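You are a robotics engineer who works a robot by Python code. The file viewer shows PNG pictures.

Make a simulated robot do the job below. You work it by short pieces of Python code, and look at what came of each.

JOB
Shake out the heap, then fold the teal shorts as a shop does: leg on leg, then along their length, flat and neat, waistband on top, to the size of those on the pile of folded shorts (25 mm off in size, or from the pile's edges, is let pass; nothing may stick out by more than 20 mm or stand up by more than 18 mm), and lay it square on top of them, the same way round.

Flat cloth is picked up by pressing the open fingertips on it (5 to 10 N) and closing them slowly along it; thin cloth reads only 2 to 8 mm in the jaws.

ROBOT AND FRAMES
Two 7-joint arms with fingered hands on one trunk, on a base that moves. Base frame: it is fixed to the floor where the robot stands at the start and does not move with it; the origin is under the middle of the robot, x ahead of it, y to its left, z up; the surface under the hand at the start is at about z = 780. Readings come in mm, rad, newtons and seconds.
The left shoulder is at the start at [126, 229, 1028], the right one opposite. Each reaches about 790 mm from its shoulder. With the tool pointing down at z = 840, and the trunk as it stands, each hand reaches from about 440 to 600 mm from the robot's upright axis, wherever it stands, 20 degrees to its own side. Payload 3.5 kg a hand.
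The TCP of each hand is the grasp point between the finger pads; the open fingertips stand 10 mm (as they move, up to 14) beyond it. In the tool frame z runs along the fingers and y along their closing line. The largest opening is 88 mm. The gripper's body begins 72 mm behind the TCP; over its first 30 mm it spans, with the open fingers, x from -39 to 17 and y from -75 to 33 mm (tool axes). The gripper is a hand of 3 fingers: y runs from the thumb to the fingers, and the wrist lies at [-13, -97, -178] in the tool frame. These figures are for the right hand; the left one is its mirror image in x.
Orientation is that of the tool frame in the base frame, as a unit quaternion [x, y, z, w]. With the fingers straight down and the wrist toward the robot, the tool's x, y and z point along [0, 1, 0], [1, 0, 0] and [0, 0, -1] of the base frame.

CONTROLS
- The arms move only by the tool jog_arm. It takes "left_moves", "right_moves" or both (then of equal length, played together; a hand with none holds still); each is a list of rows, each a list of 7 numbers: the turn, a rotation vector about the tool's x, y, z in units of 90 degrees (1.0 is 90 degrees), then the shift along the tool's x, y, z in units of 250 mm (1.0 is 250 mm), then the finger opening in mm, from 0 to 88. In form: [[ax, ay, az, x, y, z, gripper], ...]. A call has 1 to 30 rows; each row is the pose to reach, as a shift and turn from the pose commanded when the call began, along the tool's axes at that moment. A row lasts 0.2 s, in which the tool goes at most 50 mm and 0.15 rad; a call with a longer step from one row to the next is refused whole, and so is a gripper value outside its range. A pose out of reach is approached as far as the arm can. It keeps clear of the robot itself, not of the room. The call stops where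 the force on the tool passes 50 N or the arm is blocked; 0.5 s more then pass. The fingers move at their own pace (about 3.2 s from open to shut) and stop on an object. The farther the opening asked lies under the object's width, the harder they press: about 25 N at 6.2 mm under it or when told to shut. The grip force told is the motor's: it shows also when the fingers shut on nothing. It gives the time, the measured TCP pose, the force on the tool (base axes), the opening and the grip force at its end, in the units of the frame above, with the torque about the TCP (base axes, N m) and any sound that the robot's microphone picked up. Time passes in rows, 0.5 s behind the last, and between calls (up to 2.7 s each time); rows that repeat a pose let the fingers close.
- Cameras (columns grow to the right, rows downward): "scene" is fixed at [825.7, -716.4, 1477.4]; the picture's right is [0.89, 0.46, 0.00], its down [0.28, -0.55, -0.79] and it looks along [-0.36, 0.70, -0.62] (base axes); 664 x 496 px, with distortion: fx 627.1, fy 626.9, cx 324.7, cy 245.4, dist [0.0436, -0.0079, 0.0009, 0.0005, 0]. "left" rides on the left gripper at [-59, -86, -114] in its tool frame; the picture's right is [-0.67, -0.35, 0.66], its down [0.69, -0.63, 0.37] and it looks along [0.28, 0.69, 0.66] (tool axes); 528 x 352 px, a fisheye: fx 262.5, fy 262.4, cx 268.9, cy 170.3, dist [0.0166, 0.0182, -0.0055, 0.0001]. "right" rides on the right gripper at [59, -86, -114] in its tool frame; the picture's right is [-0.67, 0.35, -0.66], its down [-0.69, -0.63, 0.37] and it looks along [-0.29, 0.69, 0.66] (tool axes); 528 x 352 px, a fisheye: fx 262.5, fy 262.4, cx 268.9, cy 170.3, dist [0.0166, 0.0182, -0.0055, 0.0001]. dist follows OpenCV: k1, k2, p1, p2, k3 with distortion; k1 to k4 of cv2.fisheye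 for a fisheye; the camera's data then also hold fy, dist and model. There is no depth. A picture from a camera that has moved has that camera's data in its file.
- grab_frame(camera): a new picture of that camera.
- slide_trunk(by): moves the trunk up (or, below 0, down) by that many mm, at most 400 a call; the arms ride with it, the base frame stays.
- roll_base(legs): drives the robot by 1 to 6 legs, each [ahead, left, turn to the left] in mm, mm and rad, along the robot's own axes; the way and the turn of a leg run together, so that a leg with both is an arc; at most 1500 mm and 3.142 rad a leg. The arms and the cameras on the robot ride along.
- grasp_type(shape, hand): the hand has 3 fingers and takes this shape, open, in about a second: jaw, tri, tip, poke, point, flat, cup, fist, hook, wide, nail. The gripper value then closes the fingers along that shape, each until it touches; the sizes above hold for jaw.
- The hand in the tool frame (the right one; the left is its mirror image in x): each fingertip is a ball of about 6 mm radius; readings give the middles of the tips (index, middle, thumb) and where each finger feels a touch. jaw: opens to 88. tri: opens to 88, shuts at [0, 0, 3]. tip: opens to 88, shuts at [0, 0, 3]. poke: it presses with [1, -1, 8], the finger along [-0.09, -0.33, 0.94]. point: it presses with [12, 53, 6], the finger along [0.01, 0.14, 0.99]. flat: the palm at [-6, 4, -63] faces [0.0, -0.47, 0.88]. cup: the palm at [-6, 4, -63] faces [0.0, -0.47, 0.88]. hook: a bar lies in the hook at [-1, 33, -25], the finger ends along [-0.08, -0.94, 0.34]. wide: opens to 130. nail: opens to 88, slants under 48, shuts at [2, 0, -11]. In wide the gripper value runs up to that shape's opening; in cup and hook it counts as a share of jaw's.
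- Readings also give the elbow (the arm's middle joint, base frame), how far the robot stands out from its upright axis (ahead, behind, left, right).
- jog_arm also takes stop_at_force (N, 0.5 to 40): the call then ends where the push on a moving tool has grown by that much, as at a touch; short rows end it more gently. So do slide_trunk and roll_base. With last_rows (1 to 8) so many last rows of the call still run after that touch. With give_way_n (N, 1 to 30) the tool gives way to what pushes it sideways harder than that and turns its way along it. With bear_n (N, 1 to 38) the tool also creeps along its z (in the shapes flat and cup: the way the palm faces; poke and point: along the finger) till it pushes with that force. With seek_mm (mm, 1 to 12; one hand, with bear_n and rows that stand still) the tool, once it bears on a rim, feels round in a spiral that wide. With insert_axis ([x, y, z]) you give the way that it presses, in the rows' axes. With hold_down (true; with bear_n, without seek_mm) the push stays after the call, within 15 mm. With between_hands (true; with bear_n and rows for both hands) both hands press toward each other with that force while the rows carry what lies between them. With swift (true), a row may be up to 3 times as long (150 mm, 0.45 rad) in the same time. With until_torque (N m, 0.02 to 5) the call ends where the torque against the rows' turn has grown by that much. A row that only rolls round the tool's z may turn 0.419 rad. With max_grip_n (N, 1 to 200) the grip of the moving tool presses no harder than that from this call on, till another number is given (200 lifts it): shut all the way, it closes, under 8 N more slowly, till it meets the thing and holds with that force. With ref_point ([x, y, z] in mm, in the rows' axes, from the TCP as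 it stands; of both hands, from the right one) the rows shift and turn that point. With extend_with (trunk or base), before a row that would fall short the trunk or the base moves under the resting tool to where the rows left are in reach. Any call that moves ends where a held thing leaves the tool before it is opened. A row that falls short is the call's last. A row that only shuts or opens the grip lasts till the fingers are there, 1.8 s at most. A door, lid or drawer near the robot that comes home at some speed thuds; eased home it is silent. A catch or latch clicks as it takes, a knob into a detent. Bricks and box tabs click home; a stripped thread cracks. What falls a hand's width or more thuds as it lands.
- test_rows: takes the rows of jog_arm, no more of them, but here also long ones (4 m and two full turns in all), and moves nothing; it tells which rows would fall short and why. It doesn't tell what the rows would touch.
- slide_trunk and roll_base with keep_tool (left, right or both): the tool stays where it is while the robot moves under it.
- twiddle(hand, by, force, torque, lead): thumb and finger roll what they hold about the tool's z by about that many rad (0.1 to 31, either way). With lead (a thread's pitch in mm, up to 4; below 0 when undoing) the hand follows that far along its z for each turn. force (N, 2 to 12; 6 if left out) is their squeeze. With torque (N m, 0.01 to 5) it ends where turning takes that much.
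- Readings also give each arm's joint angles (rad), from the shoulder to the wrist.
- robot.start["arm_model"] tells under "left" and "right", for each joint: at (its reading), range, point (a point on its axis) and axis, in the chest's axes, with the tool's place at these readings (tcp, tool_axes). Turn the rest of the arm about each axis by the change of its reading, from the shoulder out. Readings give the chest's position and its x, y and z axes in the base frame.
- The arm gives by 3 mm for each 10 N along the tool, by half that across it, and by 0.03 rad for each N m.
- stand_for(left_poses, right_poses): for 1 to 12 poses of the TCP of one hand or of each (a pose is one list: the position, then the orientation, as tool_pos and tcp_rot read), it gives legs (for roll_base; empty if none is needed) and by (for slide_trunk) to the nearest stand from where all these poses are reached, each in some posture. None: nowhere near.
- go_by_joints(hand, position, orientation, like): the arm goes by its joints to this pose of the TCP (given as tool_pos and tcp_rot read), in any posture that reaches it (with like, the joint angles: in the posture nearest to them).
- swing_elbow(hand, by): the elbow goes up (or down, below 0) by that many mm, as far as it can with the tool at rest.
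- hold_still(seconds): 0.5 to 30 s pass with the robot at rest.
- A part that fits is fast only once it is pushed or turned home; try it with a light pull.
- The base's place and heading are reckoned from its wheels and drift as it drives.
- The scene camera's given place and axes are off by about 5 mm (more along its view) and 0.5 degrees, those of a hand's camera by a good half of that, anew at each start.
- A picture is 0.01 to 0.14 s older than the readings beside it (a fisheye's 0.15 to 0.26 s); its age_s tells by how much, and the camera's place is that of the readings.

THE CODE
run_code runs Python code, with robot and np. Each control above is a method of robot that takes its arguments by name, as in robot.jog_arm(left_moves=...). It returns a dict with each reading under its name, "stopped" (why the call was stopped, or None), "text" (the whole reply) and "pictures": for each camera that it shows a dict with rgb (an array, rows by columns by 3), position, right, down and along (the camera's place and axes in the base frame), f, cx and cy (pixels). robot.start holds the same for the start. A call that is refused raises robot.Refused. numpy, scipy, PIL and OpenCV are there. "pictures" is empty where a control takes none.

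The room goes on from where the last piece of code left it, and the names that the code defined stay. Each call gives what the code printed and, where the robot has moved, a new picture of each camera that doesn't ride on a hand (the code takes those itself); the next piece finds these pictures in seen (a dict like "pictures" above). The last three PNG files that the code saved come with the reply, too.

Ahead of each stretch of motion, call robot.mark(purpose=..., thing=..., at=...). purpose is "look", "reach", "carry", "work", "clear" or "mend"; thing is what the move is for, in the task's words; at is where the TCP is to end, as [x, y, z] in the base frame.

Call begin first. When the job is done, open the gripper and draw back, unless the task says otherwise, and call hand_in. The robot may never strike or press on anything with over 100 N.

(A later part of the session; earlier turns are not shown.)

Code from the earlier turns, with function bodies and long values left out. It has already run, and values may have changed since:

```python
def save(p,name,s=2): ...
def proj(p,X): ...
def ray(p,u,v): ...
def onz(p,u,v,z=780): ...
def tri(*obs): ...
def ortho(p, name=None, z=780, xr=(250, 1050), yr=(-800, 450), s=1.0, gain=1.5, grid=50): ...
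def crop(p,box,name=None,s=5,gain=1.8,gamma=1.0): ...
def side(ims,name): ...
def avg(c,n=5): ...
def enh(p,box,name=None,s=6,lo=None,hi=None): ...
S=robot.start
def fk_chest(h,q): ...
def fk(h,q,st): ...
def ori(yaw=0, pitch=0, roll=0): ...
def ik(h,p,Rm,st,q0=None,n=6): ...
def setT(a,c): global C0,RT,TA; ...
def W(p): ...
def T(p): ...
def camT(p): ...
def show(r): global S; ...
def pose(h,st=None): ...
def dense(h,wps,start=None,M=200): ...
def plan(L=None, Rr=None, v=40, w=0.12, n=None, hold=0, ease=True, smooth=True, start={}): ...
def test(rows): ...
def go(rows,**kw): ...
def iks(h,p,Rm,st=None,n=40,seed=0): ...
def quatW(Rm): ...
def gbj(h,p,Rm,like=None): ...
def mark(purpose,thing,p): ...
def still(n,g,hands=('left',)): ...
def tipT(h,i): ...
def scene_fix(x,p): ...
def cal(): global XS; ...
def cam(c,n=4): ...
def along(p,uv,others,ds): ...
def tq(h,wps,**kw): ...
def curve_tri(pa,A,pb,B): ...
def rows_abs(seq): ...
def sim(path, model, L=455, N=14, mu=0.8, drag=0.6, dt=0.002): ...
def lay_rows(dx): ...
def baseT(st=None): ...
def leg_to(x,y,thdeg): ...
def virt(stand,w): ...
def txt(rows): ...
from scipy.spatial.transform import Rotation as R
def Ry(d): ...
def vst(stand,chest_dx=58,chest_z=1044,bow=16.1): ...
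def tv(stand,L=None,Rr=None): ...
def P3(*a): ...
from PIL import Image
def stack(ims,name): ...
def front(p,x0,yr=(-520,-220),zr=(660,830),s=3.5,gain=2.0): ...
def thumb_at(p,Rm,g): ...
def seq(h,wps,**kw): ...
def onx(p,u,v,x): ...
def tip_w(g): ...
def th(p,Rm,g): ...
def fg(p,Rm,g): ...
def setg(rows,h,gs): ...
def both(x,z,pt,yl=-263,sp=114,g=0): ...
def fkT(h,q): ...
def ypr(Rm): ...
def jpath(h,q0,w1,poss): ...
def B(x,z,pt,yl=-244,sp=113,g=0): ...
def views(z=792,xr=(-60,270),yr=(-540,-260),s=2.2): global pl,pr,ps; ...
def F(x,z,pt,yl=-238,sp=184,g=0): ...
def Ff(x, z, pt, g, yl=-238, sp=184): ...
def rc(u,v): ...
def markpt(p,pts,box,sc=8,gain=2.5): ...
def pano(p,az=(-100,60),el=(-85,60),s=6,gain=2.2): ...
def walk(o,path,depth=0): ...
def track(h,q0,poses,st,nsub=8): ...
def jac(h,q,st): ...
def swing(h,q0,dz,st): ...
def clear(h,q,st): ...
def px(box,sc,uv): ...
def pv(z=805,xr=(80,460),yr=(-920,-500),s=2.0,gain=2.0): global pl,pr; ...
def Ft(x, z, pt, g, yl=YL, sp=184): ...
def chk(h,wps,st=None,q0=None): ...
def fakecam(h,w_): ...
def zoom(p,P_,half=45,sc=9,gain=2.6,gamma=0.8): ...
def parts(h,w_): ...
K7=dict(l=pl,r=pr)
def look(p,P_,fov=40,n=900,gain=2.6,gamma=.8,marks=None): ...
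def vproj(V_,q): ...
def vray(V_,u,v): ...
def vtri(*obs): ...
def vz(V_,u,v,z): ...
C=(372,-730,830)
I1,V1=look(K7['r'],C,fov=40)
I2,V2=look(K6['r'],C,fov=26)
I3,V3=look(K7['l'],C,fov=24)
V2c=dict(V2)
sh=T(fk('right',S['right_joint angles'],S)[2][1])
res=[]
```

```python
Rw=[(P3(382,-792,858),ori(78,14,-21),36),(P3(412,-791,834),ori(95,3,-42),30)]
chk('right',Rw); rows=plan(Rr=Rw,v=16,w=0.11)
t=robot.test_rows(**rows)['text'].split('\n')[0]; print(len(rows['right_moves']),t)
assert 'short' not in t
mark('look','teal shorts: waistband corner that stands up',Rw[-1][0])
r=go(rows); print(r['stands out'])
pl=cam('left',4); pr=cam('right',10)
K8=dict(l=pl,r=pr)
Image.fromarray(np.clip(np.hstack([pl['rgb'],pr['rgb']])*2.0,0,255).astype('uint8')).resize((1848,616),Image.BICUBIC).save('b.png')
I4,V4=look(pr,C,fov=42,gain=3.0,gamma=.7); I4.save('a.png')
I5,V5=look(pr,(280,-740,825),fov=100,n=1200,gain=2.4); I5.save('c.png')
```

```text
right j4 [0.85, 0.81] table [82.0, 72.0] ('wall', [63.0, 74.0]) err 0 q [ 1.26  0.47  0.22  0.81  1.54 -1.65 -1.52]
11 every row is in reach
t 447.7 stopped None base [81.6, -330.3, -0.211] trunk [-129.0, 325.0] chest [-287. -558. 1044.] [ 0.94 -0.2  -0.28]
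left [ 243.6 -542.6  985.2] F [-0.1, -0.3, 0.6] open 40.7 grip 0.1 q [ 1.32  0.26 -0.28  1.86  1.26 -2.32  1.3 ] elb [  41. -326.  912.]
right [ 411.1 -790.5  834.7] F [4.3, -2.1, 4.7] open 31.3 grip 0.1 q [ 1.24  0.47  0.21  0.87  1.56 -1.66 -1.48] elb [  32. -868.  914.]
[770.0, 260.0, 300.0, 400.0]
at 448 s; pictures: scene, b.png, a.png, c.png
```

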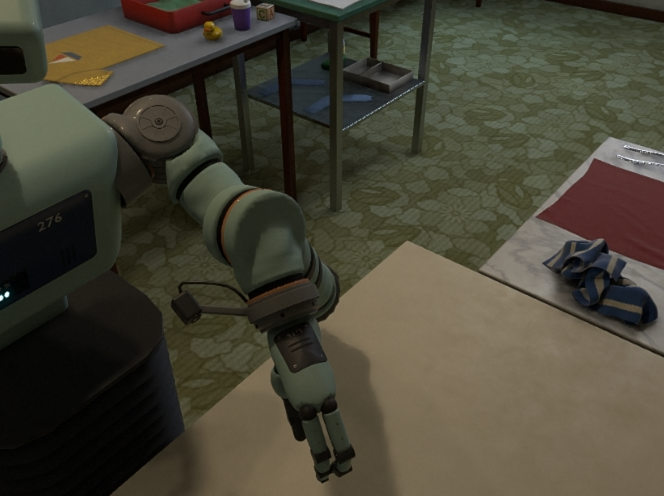

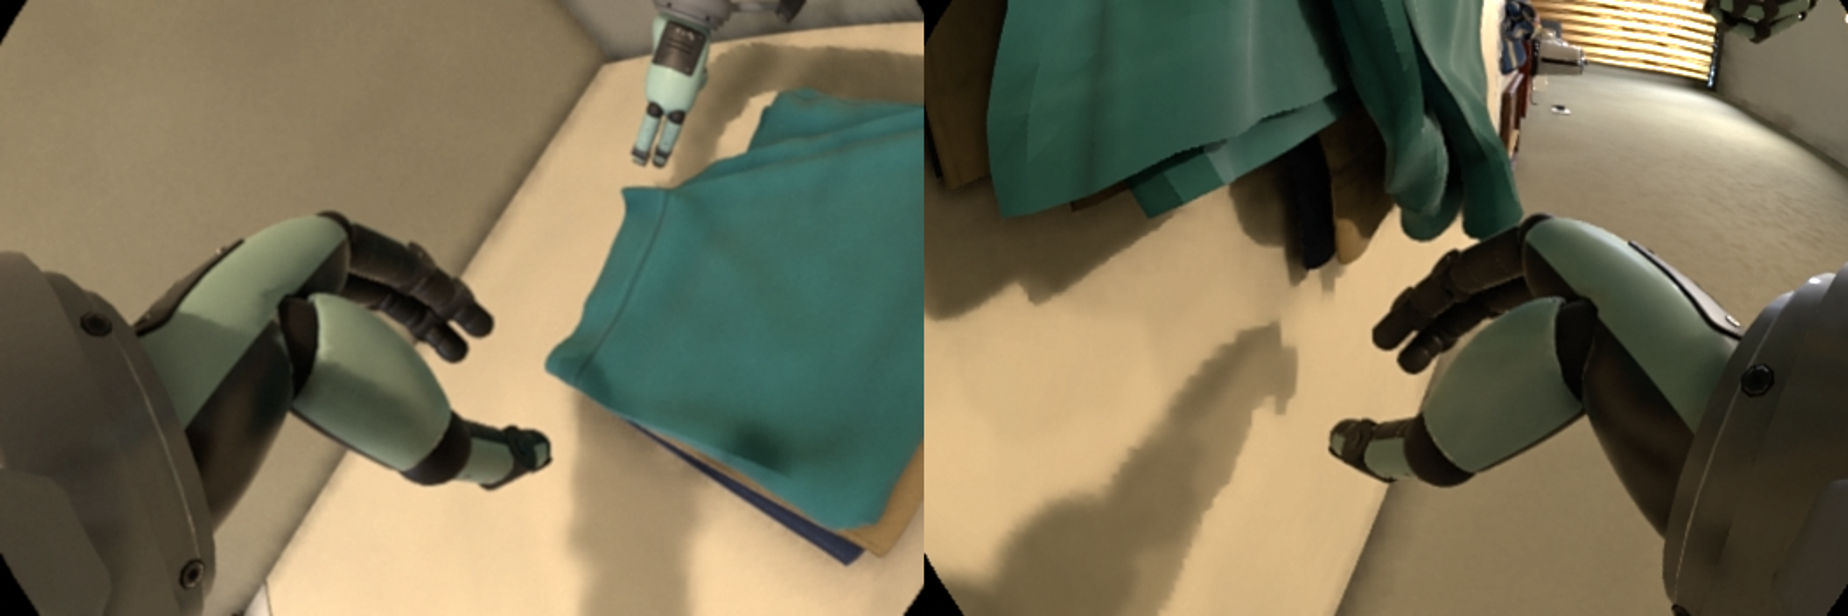

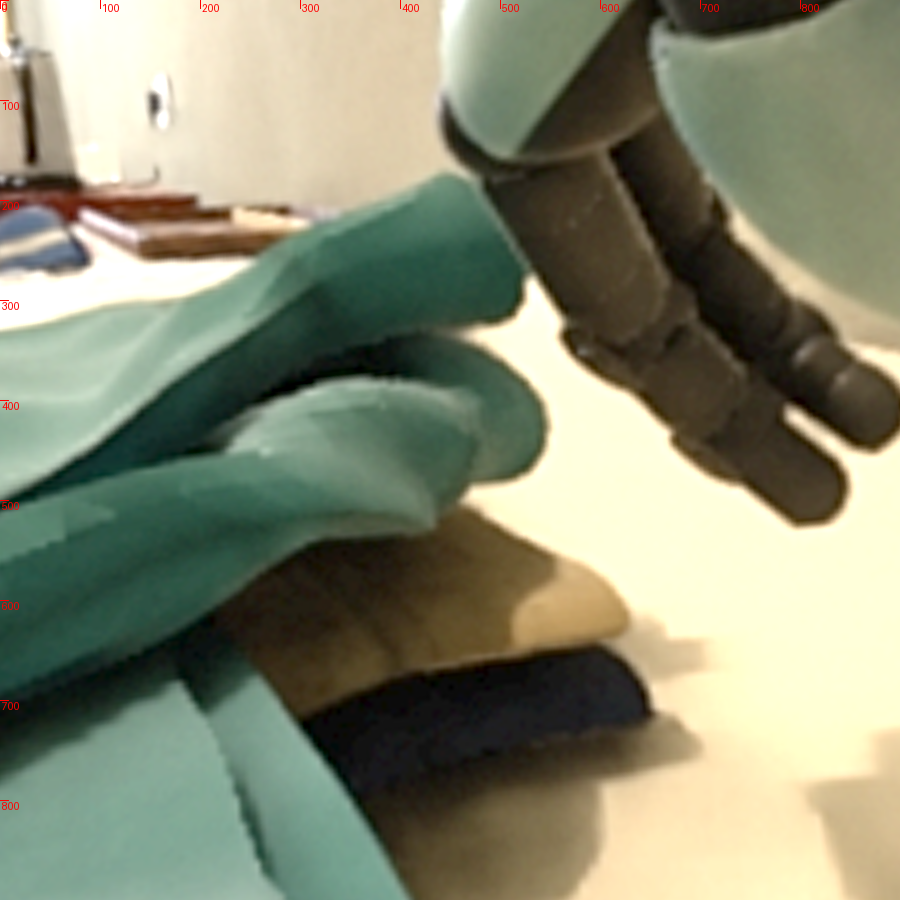

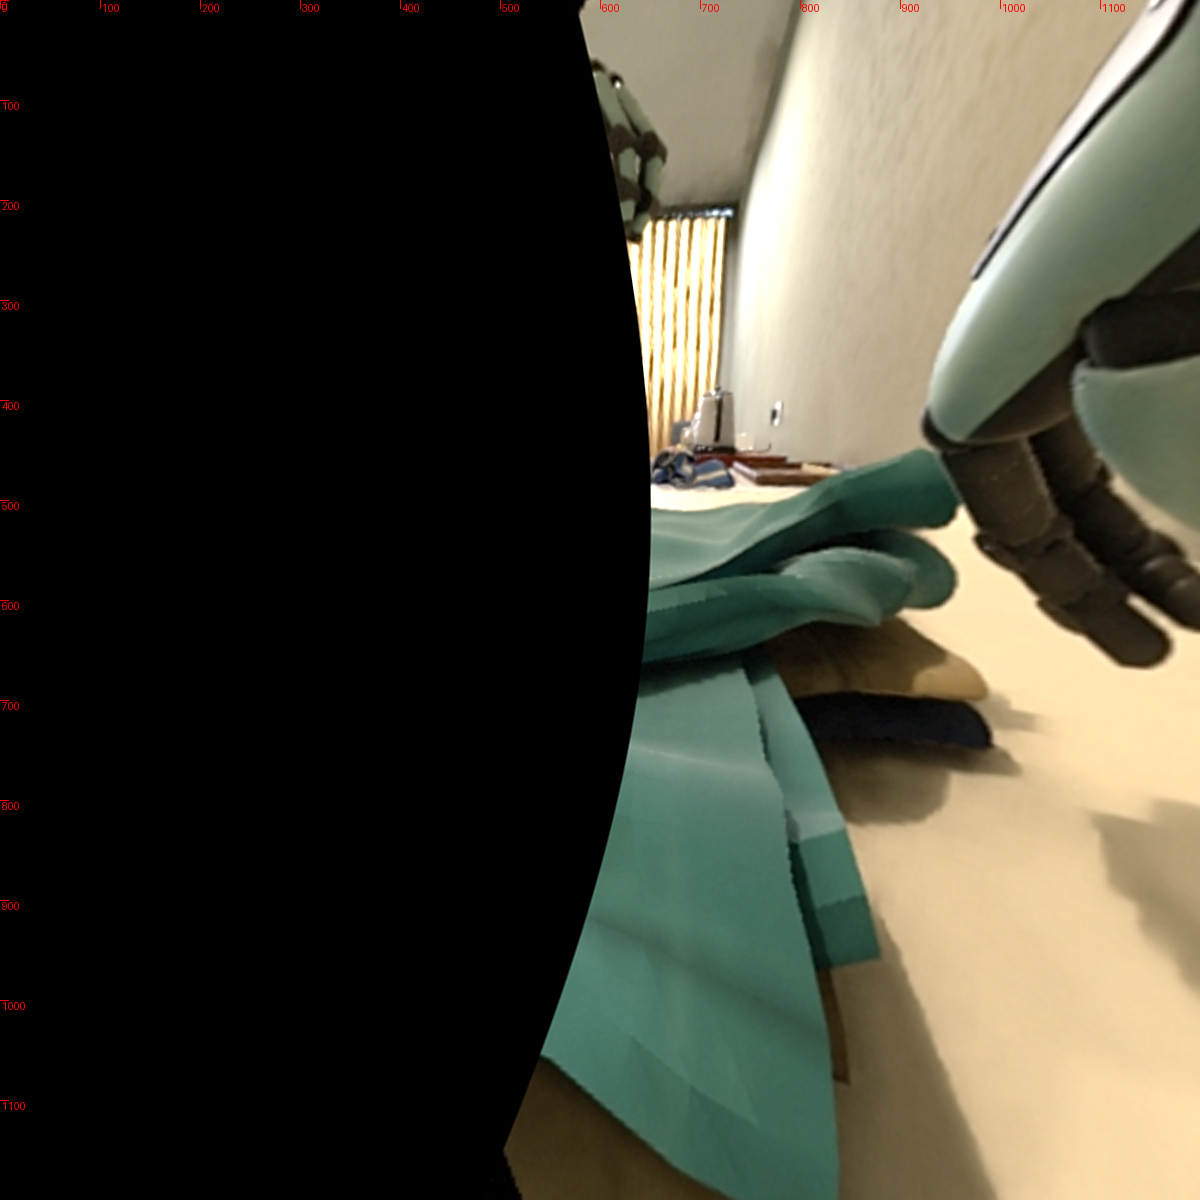

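```python
print('bump3 front',vtri((V4,546,425),(V1,482,405),(V2c,410,392)))
print('bump3 top',vtri((V4,430,333),(V1,420,345)))
print('bump2 front',vtri((V4,478,440),(V1,483,480),(V2c,490,440)))
print('bump2 top',vtri((V4,370,378),(V1,425,420)))
print('side corner',vtri((V4,432,525),(V1,500,578),(V2c,660,560)))
print('upper tip',vtri((V4,445,175),(V1,405,212)),'upper low',vtri((V4,515,318),(V1,475,315)))
print('tan corner',vtri((V4,625,625),(V1,603,580)))
for uv in ((455,505),(400,540),(300,548),(230,605)): print(uv,vz(V4,*uv,805))
for uv in ((490,484),(440,522)): print(uv,[vz(V4,*uv,z).tolist() for z in (830,822,814,806)])
I4b,V4b=look(pr,(372,-725,830),fov=22,n=1000,gain=3.6,gamma=.65)
I1b,V1b=look(K7['r'],(372,-725,830),fov=22,n=1000,gain=3.2,gamma=.65)
Image.fromarray(np.hstack([np.array(I4b),np.array(I1b)])).save('a.png')
```

```text
bump3 front (array([ 393.2, -718. ,  828.2]), array([2. , 1.6, 0.7]))
bump3 top (array([ 372.9, -720.4,  847.2]), array([0.4, 0.4]))
bump2 front (array([ 373.9, -736.5,  830.5]), array([2.3, 4.2, 2. ]))
bump2 top (array([ 355.6, -741.7,  845.6]), array([0.8, 0.8]))
side corner (array([ 351.1, -767. ,  830.1]), array([3. , 1.2, 2.6]))
upper tip (array([ 377.7, -712.5,  870.5]), array([1.1, 1.1])) upper low (array([ 389. , -717.8,  848.1]), array([0.1, 0.1]))
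tan corner (array([ 389.1, -754.6,  806.8]), array([0.8, 0.8]))
(455, 505) [ 392.6 -684.2  805. ]
(400, 540) [ 374.8 -699.8  805. ]
(300, 548) [ 356.5 -696.8  805. ]
(230, 605) [ 338.8 -718.4  805. ]
(490, 484) [[369.9, -749.2, 830.0], [381.3, -725.0, 822.0], [392.7, -700.8, 814.0], [404.1, -676.5, 806.0]]
(440, 522) [[357.0, -762.0, 830.0], [366.1, -739.9, 822.0], [375.3, -717.9, 814.0], [384.5, -695.8, 806.0]]
at 448 s; pictures: a.png
```

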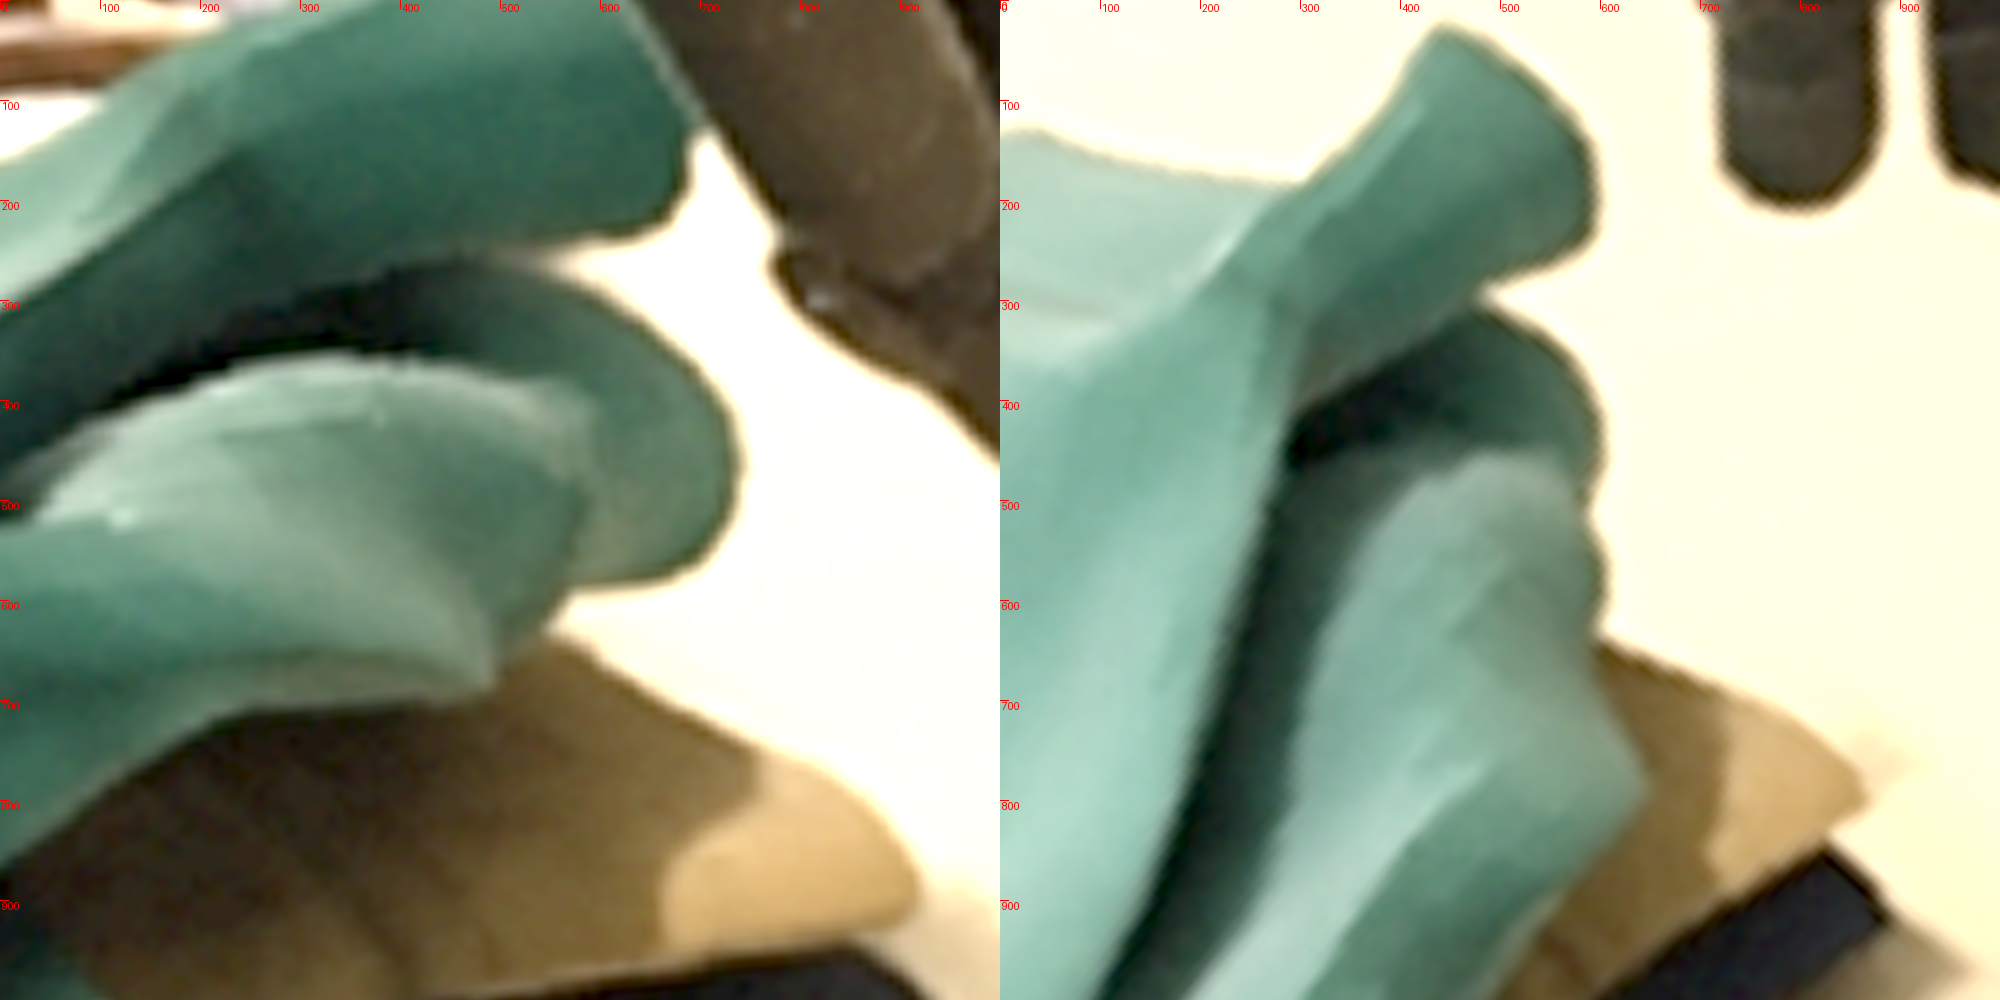

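```python
def ix(pi,g,roll=-28,yaw=92,dz=0.7):   # pose by index tip, thumb dz above it
    ti=np.array([5,g/2+6,3.8]); tt=np.array([0,-g/2-6,np.interp(g,[0,60,88],[3,2.3,1.3])])
    from scipy.optimize import brentq
    pt=brentq(lambda a:(ori(yaw,a,roll)@(tt-ti))[2]-dz,-30,40); Rm=ori(yaw,pt,roll)
    return (np.array(pi,float)-Rm@ti,Rm,g)
pi=P3(370,-660,816)
Rw=[(P3(398,-775,880),ori(94,4,-38),24),ix(pi+[8,-35,84],14),ix(pi+[0,0,52],10),ix(pi+[0,0,10],10)]
rows=plan(Rr=Rw,v=20,w=0.11); n0=len(rows['right_moves'])
tail=[ix(pi+[0,0,4],10),ix(pi+[0,0,.5],10)]+[ix(pi,g) for g in (14,19,24,29,34,39,44,49,54,59,63,66,66,66)]
rows['right_moves']+=rows_abs({'right':tail})['right_moves']
print(n0,len(rows['right_moves']),parts('right',tail[1]),parts('right',tail[-1]),np.round(ypr(tail[1][1])))
chk('right',Rw+[tail[1],tail[-1]])
t=robot.test_rows(**rows)['text'].split('\n')[0]; print(t)
```

```text
13 29 {'cam': [277.0, -774.0, 884.0], 'wrist': [312.0, -792.0, 972.0], 'thumb': [376.0, -682.0, 817.0], 'fing': [376.0, -660.0, 820.0]} {'cam': [274.0, -794.0, 889.0], 'wrist': [309.0, -806.0, 979.0], 'thumb': [378.0, -738.0, 816.0], 'fing': [376.0, -660.0, 820.0]} [ 92.   7. -28.]
right j4 [0.94, 0.94, 1.01, 0.98, 0.97, 1.0] table [82.0, 101.0, 74.0, 56.0, 53.0, 53.0] ('wall', [90.0, 128.0, 144.0, 146.0, 147.0, 135.0]) err 0 q [ 1.23  0.35  0.05  1.    1.48 -1.73 -1.05]
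every row is in reach
at 448 s; pictures: scene
```

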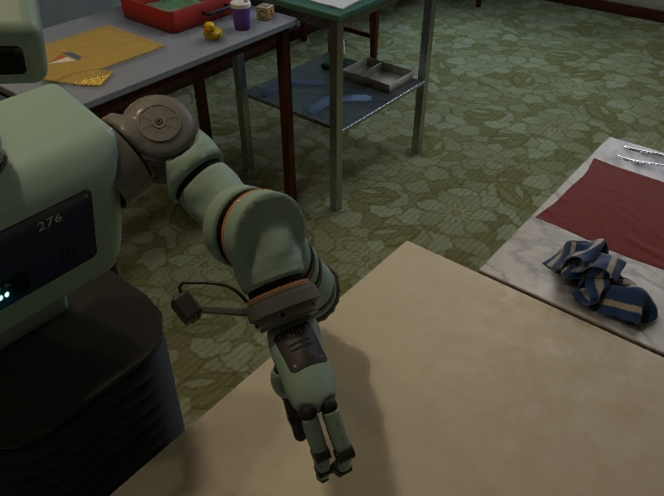

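```python
rows['right_moves']=rows['right_moves'][:n0+2]+[rows['right_moves'][n0+1]]*2
mark('mend','teal shorts: waistband corner that stands up',tail[-1][0])
r=go(rows); print([l for l in r['text'].split('\n') if 'touch' in l or 'mean' in l])
p,Rm=pose('right'); print([(p+Rm@np.array(v)).round(1).tolist() for v in r['right_fingertips']], np.round(ypr(Rm),1),'cmd',tail[1][0].round(1))
pl=cam('left',4); pr=cam('right',6)
Image.fromarray(np.clip(np.hstack([pl['rgb'],pr['rgb']])*2.0,0,255).astype('uint8')).resize((1848,616),Image.BICUBIC).save('b.png')
Image.fromarray(np.hstack([np.array(look(pr,(372,-705,825),fov=70,gain=2.8,gamma=.75)[0]),np.array(look(pl,(372,-690,825),fov=34,gain=2.6,gamma=.8)[0])])).save('a.png')
```

```text
t 451.6 stopped None base [81.6, -330.3, -0.211] trunk [-129.0, 325.0] chest [-290. -557. 1044.] [ 0.94 -0.2  -0.28]
left [ 242.3 -541.7  985.5] F [0.3, -1.1, -0.1] open 40.7 grip 0.1 q [ 1.32  0.26 -0.28  1.85  1.26 -2.31  1.3 ] elb [  41. -326.  912.]
right [ 372.2 -670.5  827.8] F [2.5, -2.3, 20.2] open 10.1 grip 0.1 q [ 1.24  0.31  0.08  1.    1.52 -1.73 -1.06] elb [  33. -819.  899.]
['left_mean force: [0.65, -1.12, 0.19]', 'right_mean force: [2.4, -2.36, 20.25]']
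[[368.2, -659.7, 824.3], [380.4, -658.5, 830.4], [374.6, -680.2, 825.3]] [ 91.9   7.6 -28.2] cmd [ 373.7 -671.3  821. ]
at 452 s; pictures: scene, b.png, a.png
```

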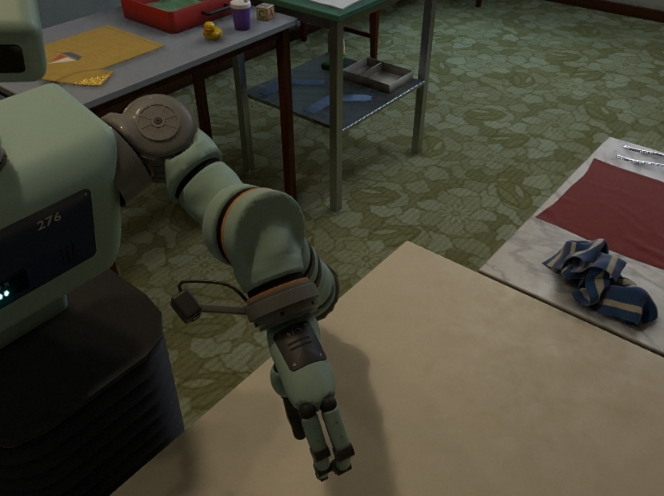

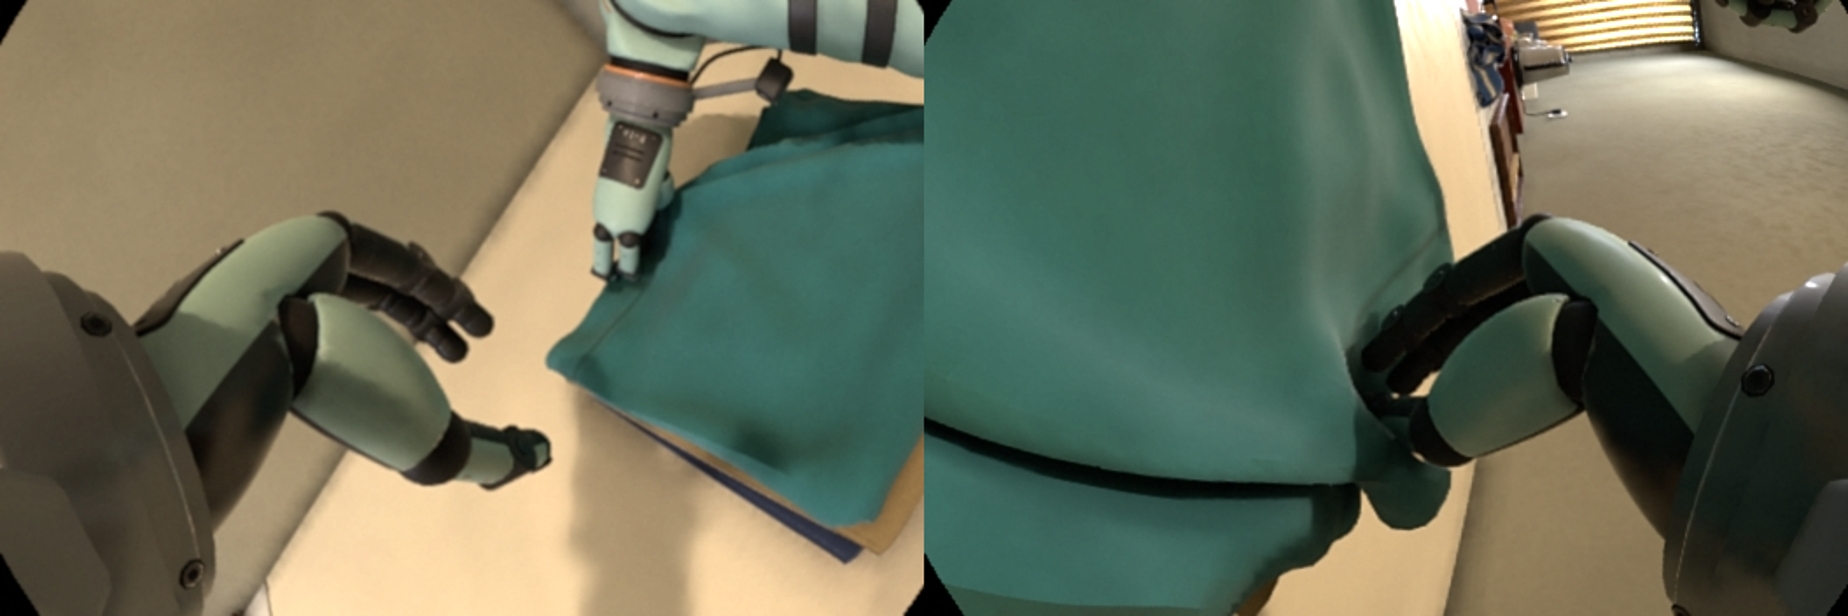

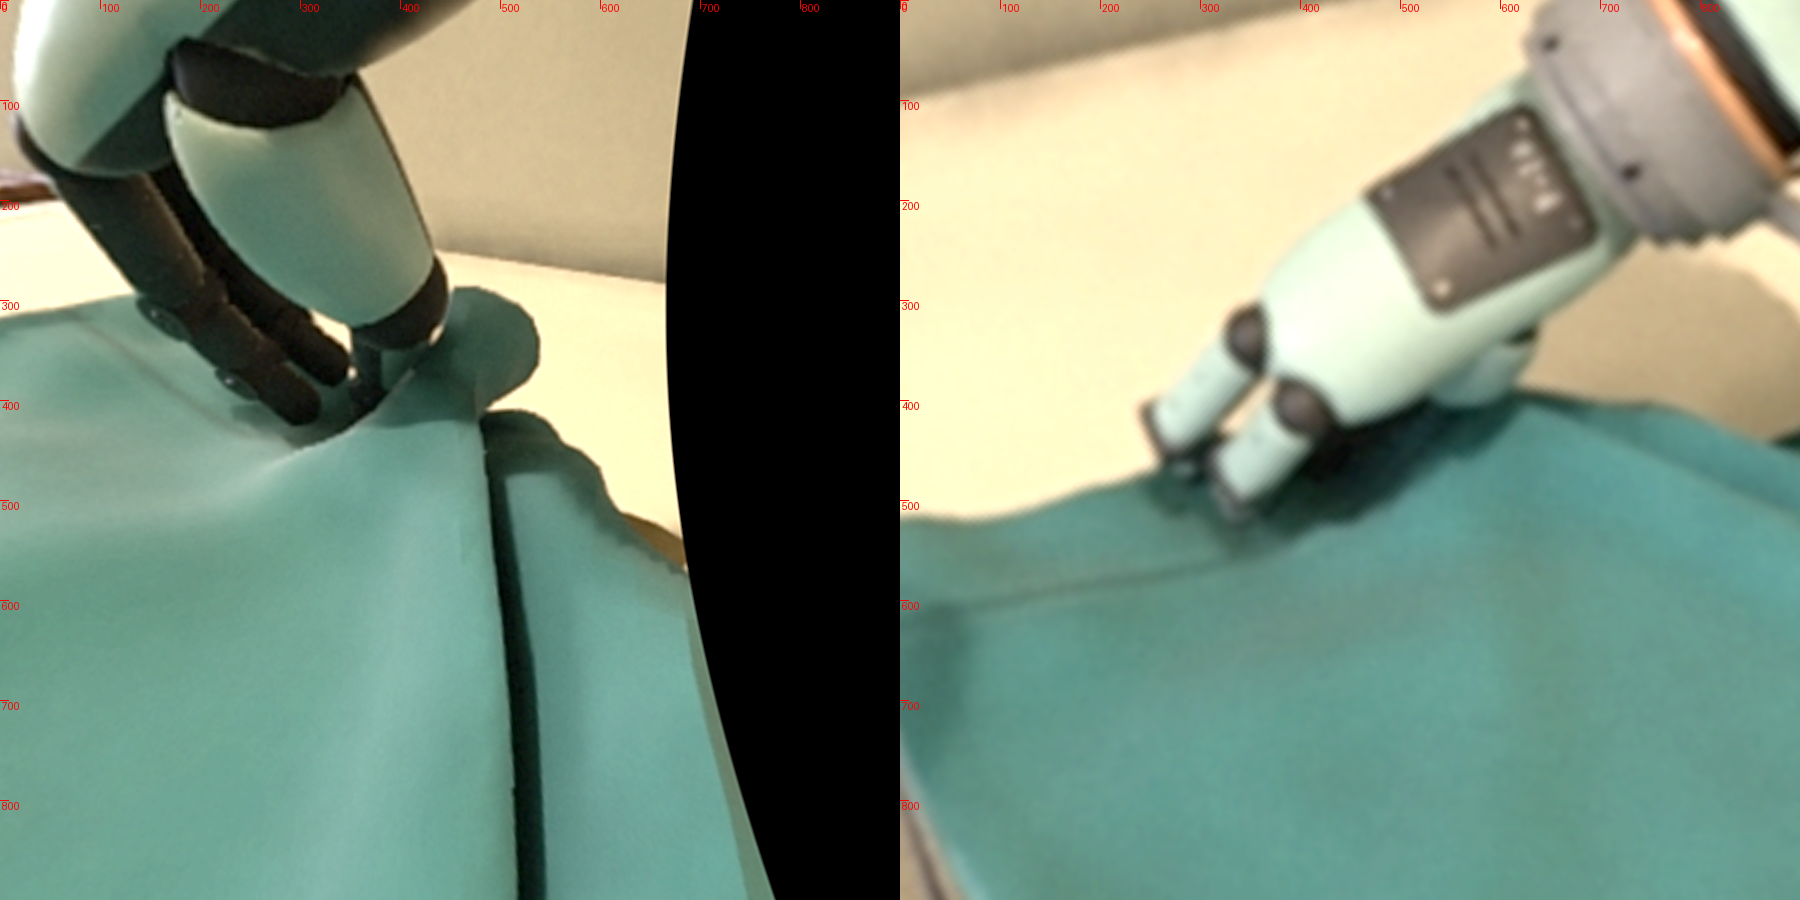

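```python
print(robot.test_rows(right_moves=[[0,0,0,0,0,0,10]])['text'])
print(S['right_tool_pos'],S['right_ft_torque'])
```

```text
every row is in reach
right fingertips at the last pose, as now bent (base frame): [[758.0, -583.0, 816.0], [770.0, -585.0, 823.0], [760.0, -604.0, 818.0]]
[758.4, -592.6, 827.8] [-0.02, -0.03, 0.41]
at 452 s; pictures: scene
```

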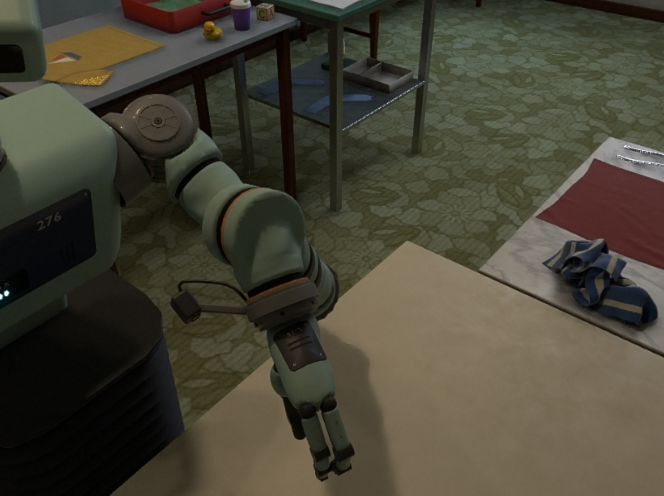

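```python
def rows_from(h,p0,R0,L):
    return {h+'_moves':[list(R.from_matrix(R0.T@Rm).as_rotvec()/(np.pi/2))+list(R0.T@(np.array(p)-p0)/250)+[float(g)] for p,Rm,g in L]}
p0,R0,_=ix(P3(370,-660,816.2),10)
pi=P3(369,-660,822)
L=[ix(pi+[0,0,-2],10),ix(pi,10)]+[ix(pi,g,dz=0.3) for g in (14,19,24,29,34,39,44,49,54,58,61,61,61,61)]
rows=rows_from('right',p0,R0,L)
t=robot.test_rows(**rows)['text']; print(t)
assert 'short' not in t
r=go(rows); CMD=L[-1]; print([l for l in r['text'].split('\n') if 'touch' in l or 'mean' in l or 'right_ft_t' in l])
p,Rm=pose('right'); print([(p+Rm@np.array(v)).round(1).tolist() for v in r['right_fingertips']], np.round(ypr(Rm),1),'cmd',L[-1][0].round(1))
pl=cam('left',4); pr=cam('right',6)
Image.fromarray(np.clip(np.hstack([pl['rgb'],pr['rgb']])*2.0,0,255).astype('uint8')).resize((1848,616),Image.BICUBIC).save('b.png')
Image.fromarray(np.hstack([np.array(look(pr,(372,-715,825),fov=70,gain=2.8,gamma=.75)[0]),np.array(look(pl,(372,-690,825),fov=34,gain=2.6,gamma=.8)[0])])).save('a.png')
```

```text
every row is in reach
right fingertips at the last pose, as now bent (base frame): [[753.0, -608.0, 821.0], [765.0, -610.0, 827.0], [755.0, -629.0, 824.0]]
t 455.2 stopped None base [81.7, -330.3, -0.211] trunk [-129.0, 325.0] chest [-288. -557. 1043.] [ 0.94 -0.2  -0.28]
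left [ 243.1 -541.7  985.6] F [-0.3, -0.5, 0.3] open 40.7 grip 0.0 q [ 1.32  0.26 -0.28  1.86  1.26 -2.32  1.31] elb [  41. -326.  912.]
right [ 373.  -694.8  828.2] F [2.7, 0.9, 8.4] open 59.8 grip 0.0 q [ 1.23  0.35  0.06  1.05  1.5  -1.76 -1.01] elb [  32. -831.  898.]
['left_mean force: [-0.43, -0.76, 0.12]', 'right_mean force: [2.33, 1.39, 8.68]', 'right_ft_torque: [-0.22, -0.05, 0.42]']
[[367.4, -658.3, 824.8], [380.2, -658.5, 830.5], [377.3, -731.3, 825.5]] [ 92.4   2.9 -28.2] cmd [ 373.8 -696.5  826. ]
at 455 s; pictures: scene, b.png, a.png
```

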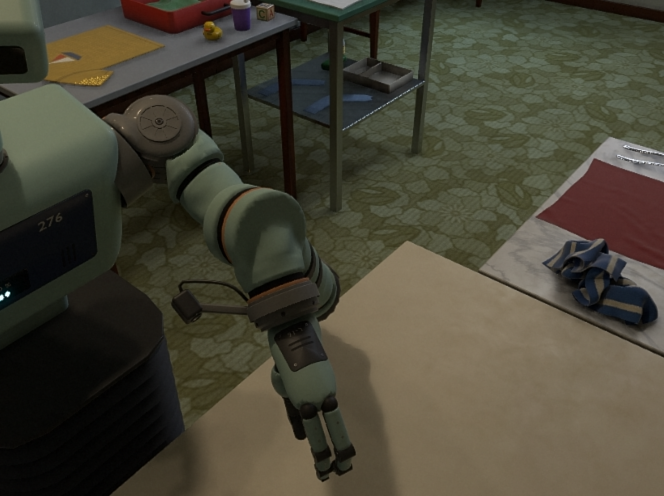

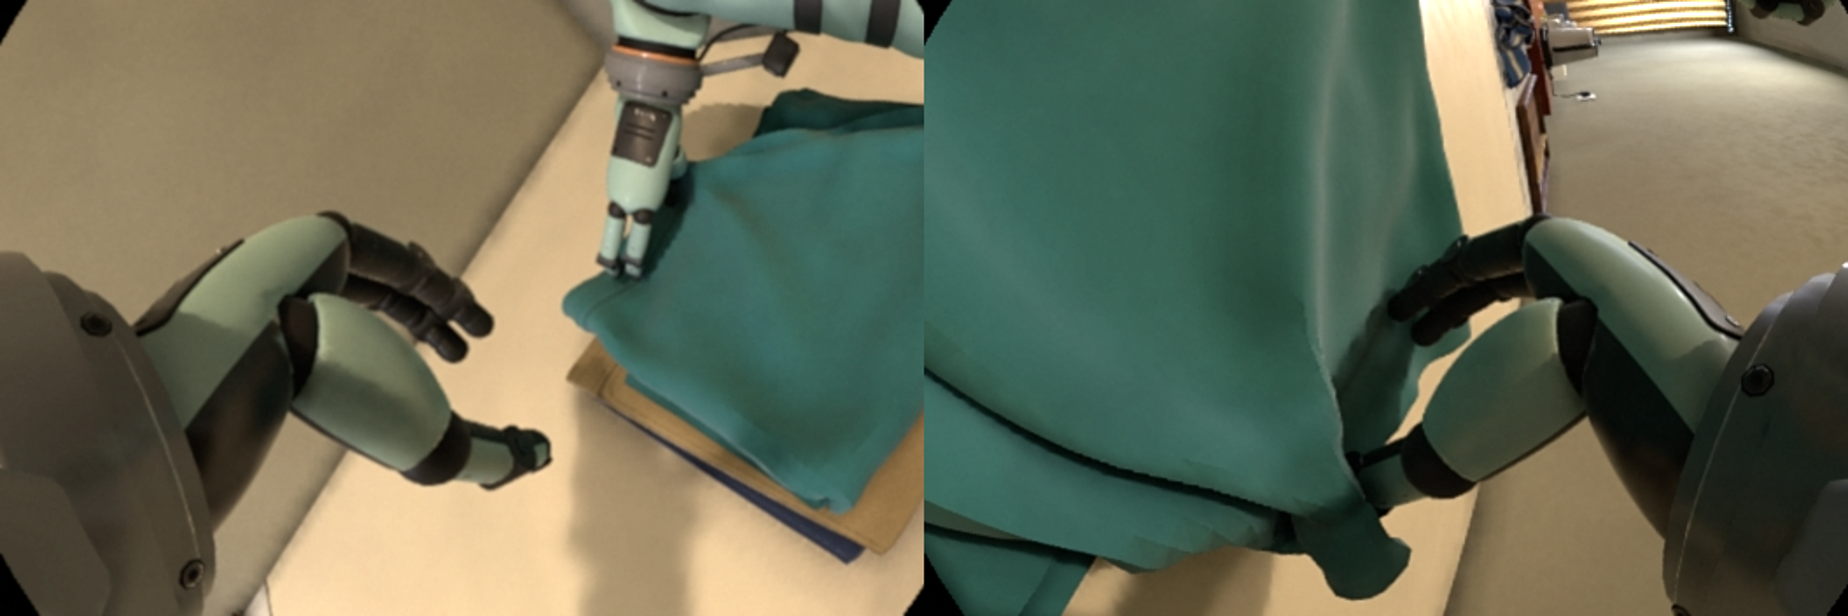

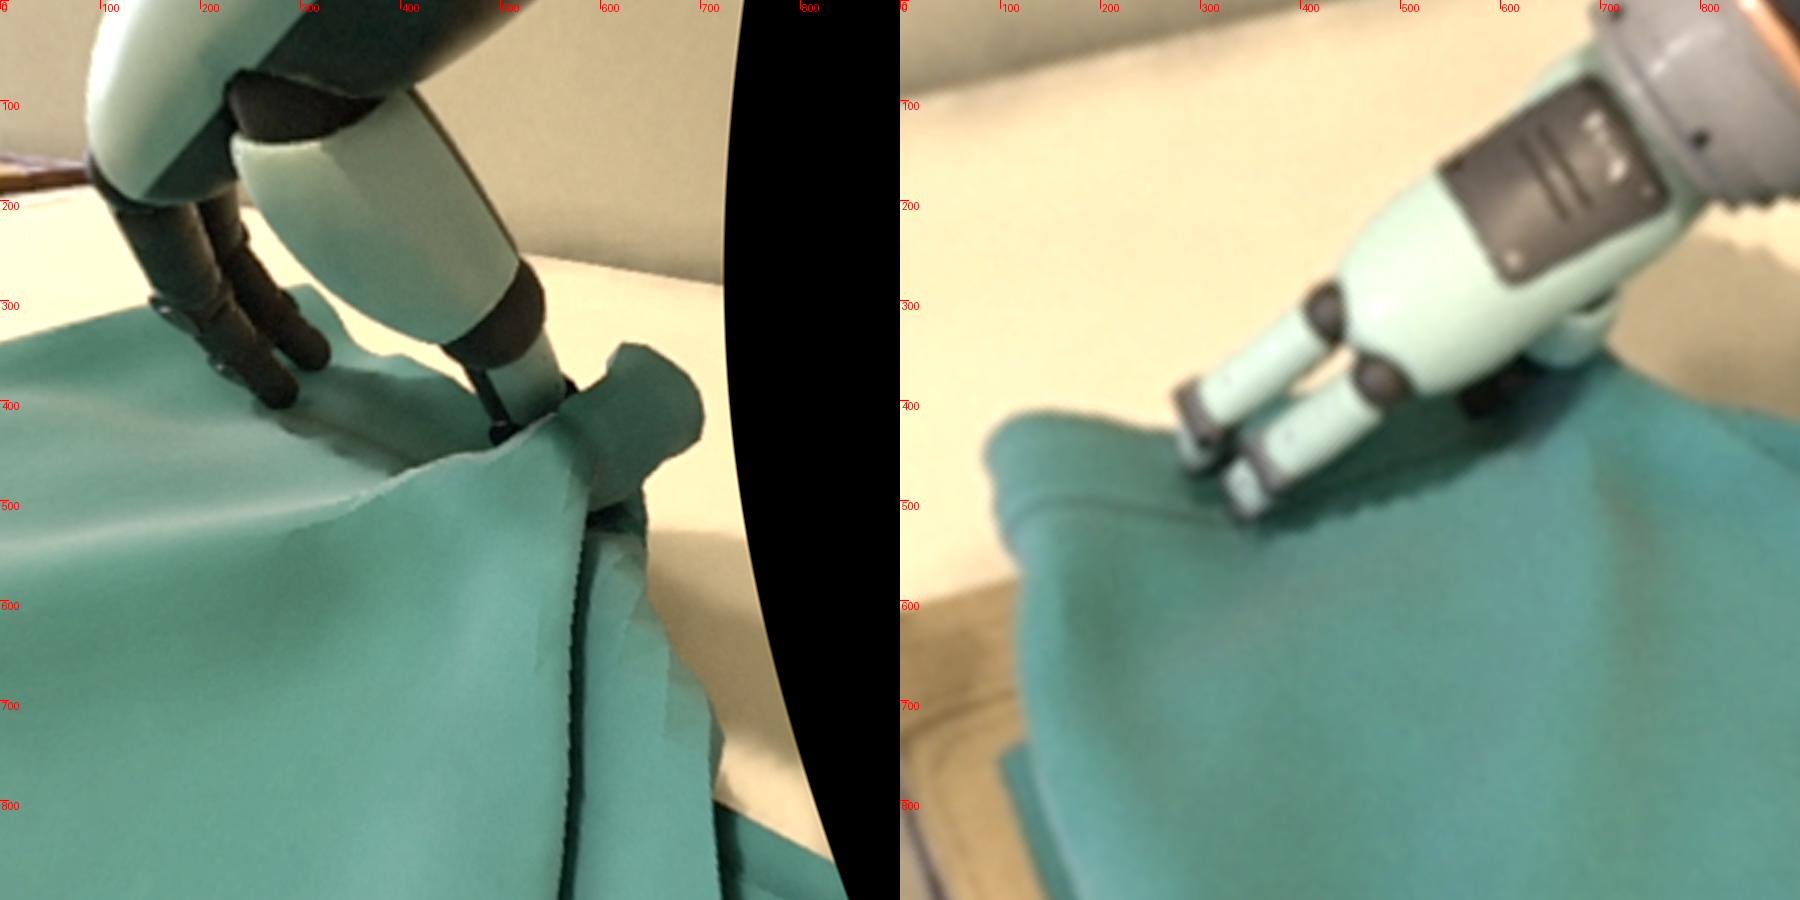

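```python
K9=dict(l=pl,r=pr)
Image.fromarray(np.hstack([np.array(ortho(p,None,z=822,xr=(90,450),yr=(-900,-520),s=2.3,gain=2.1)) for p in (K7['l'],pl)])).save('a.png')
look(pl,(250,-600,820),fov=75,n=1100,gain=2.4)[0].save('b.png')
```

```text
at 455 s; pictures: a.png, b.png
```

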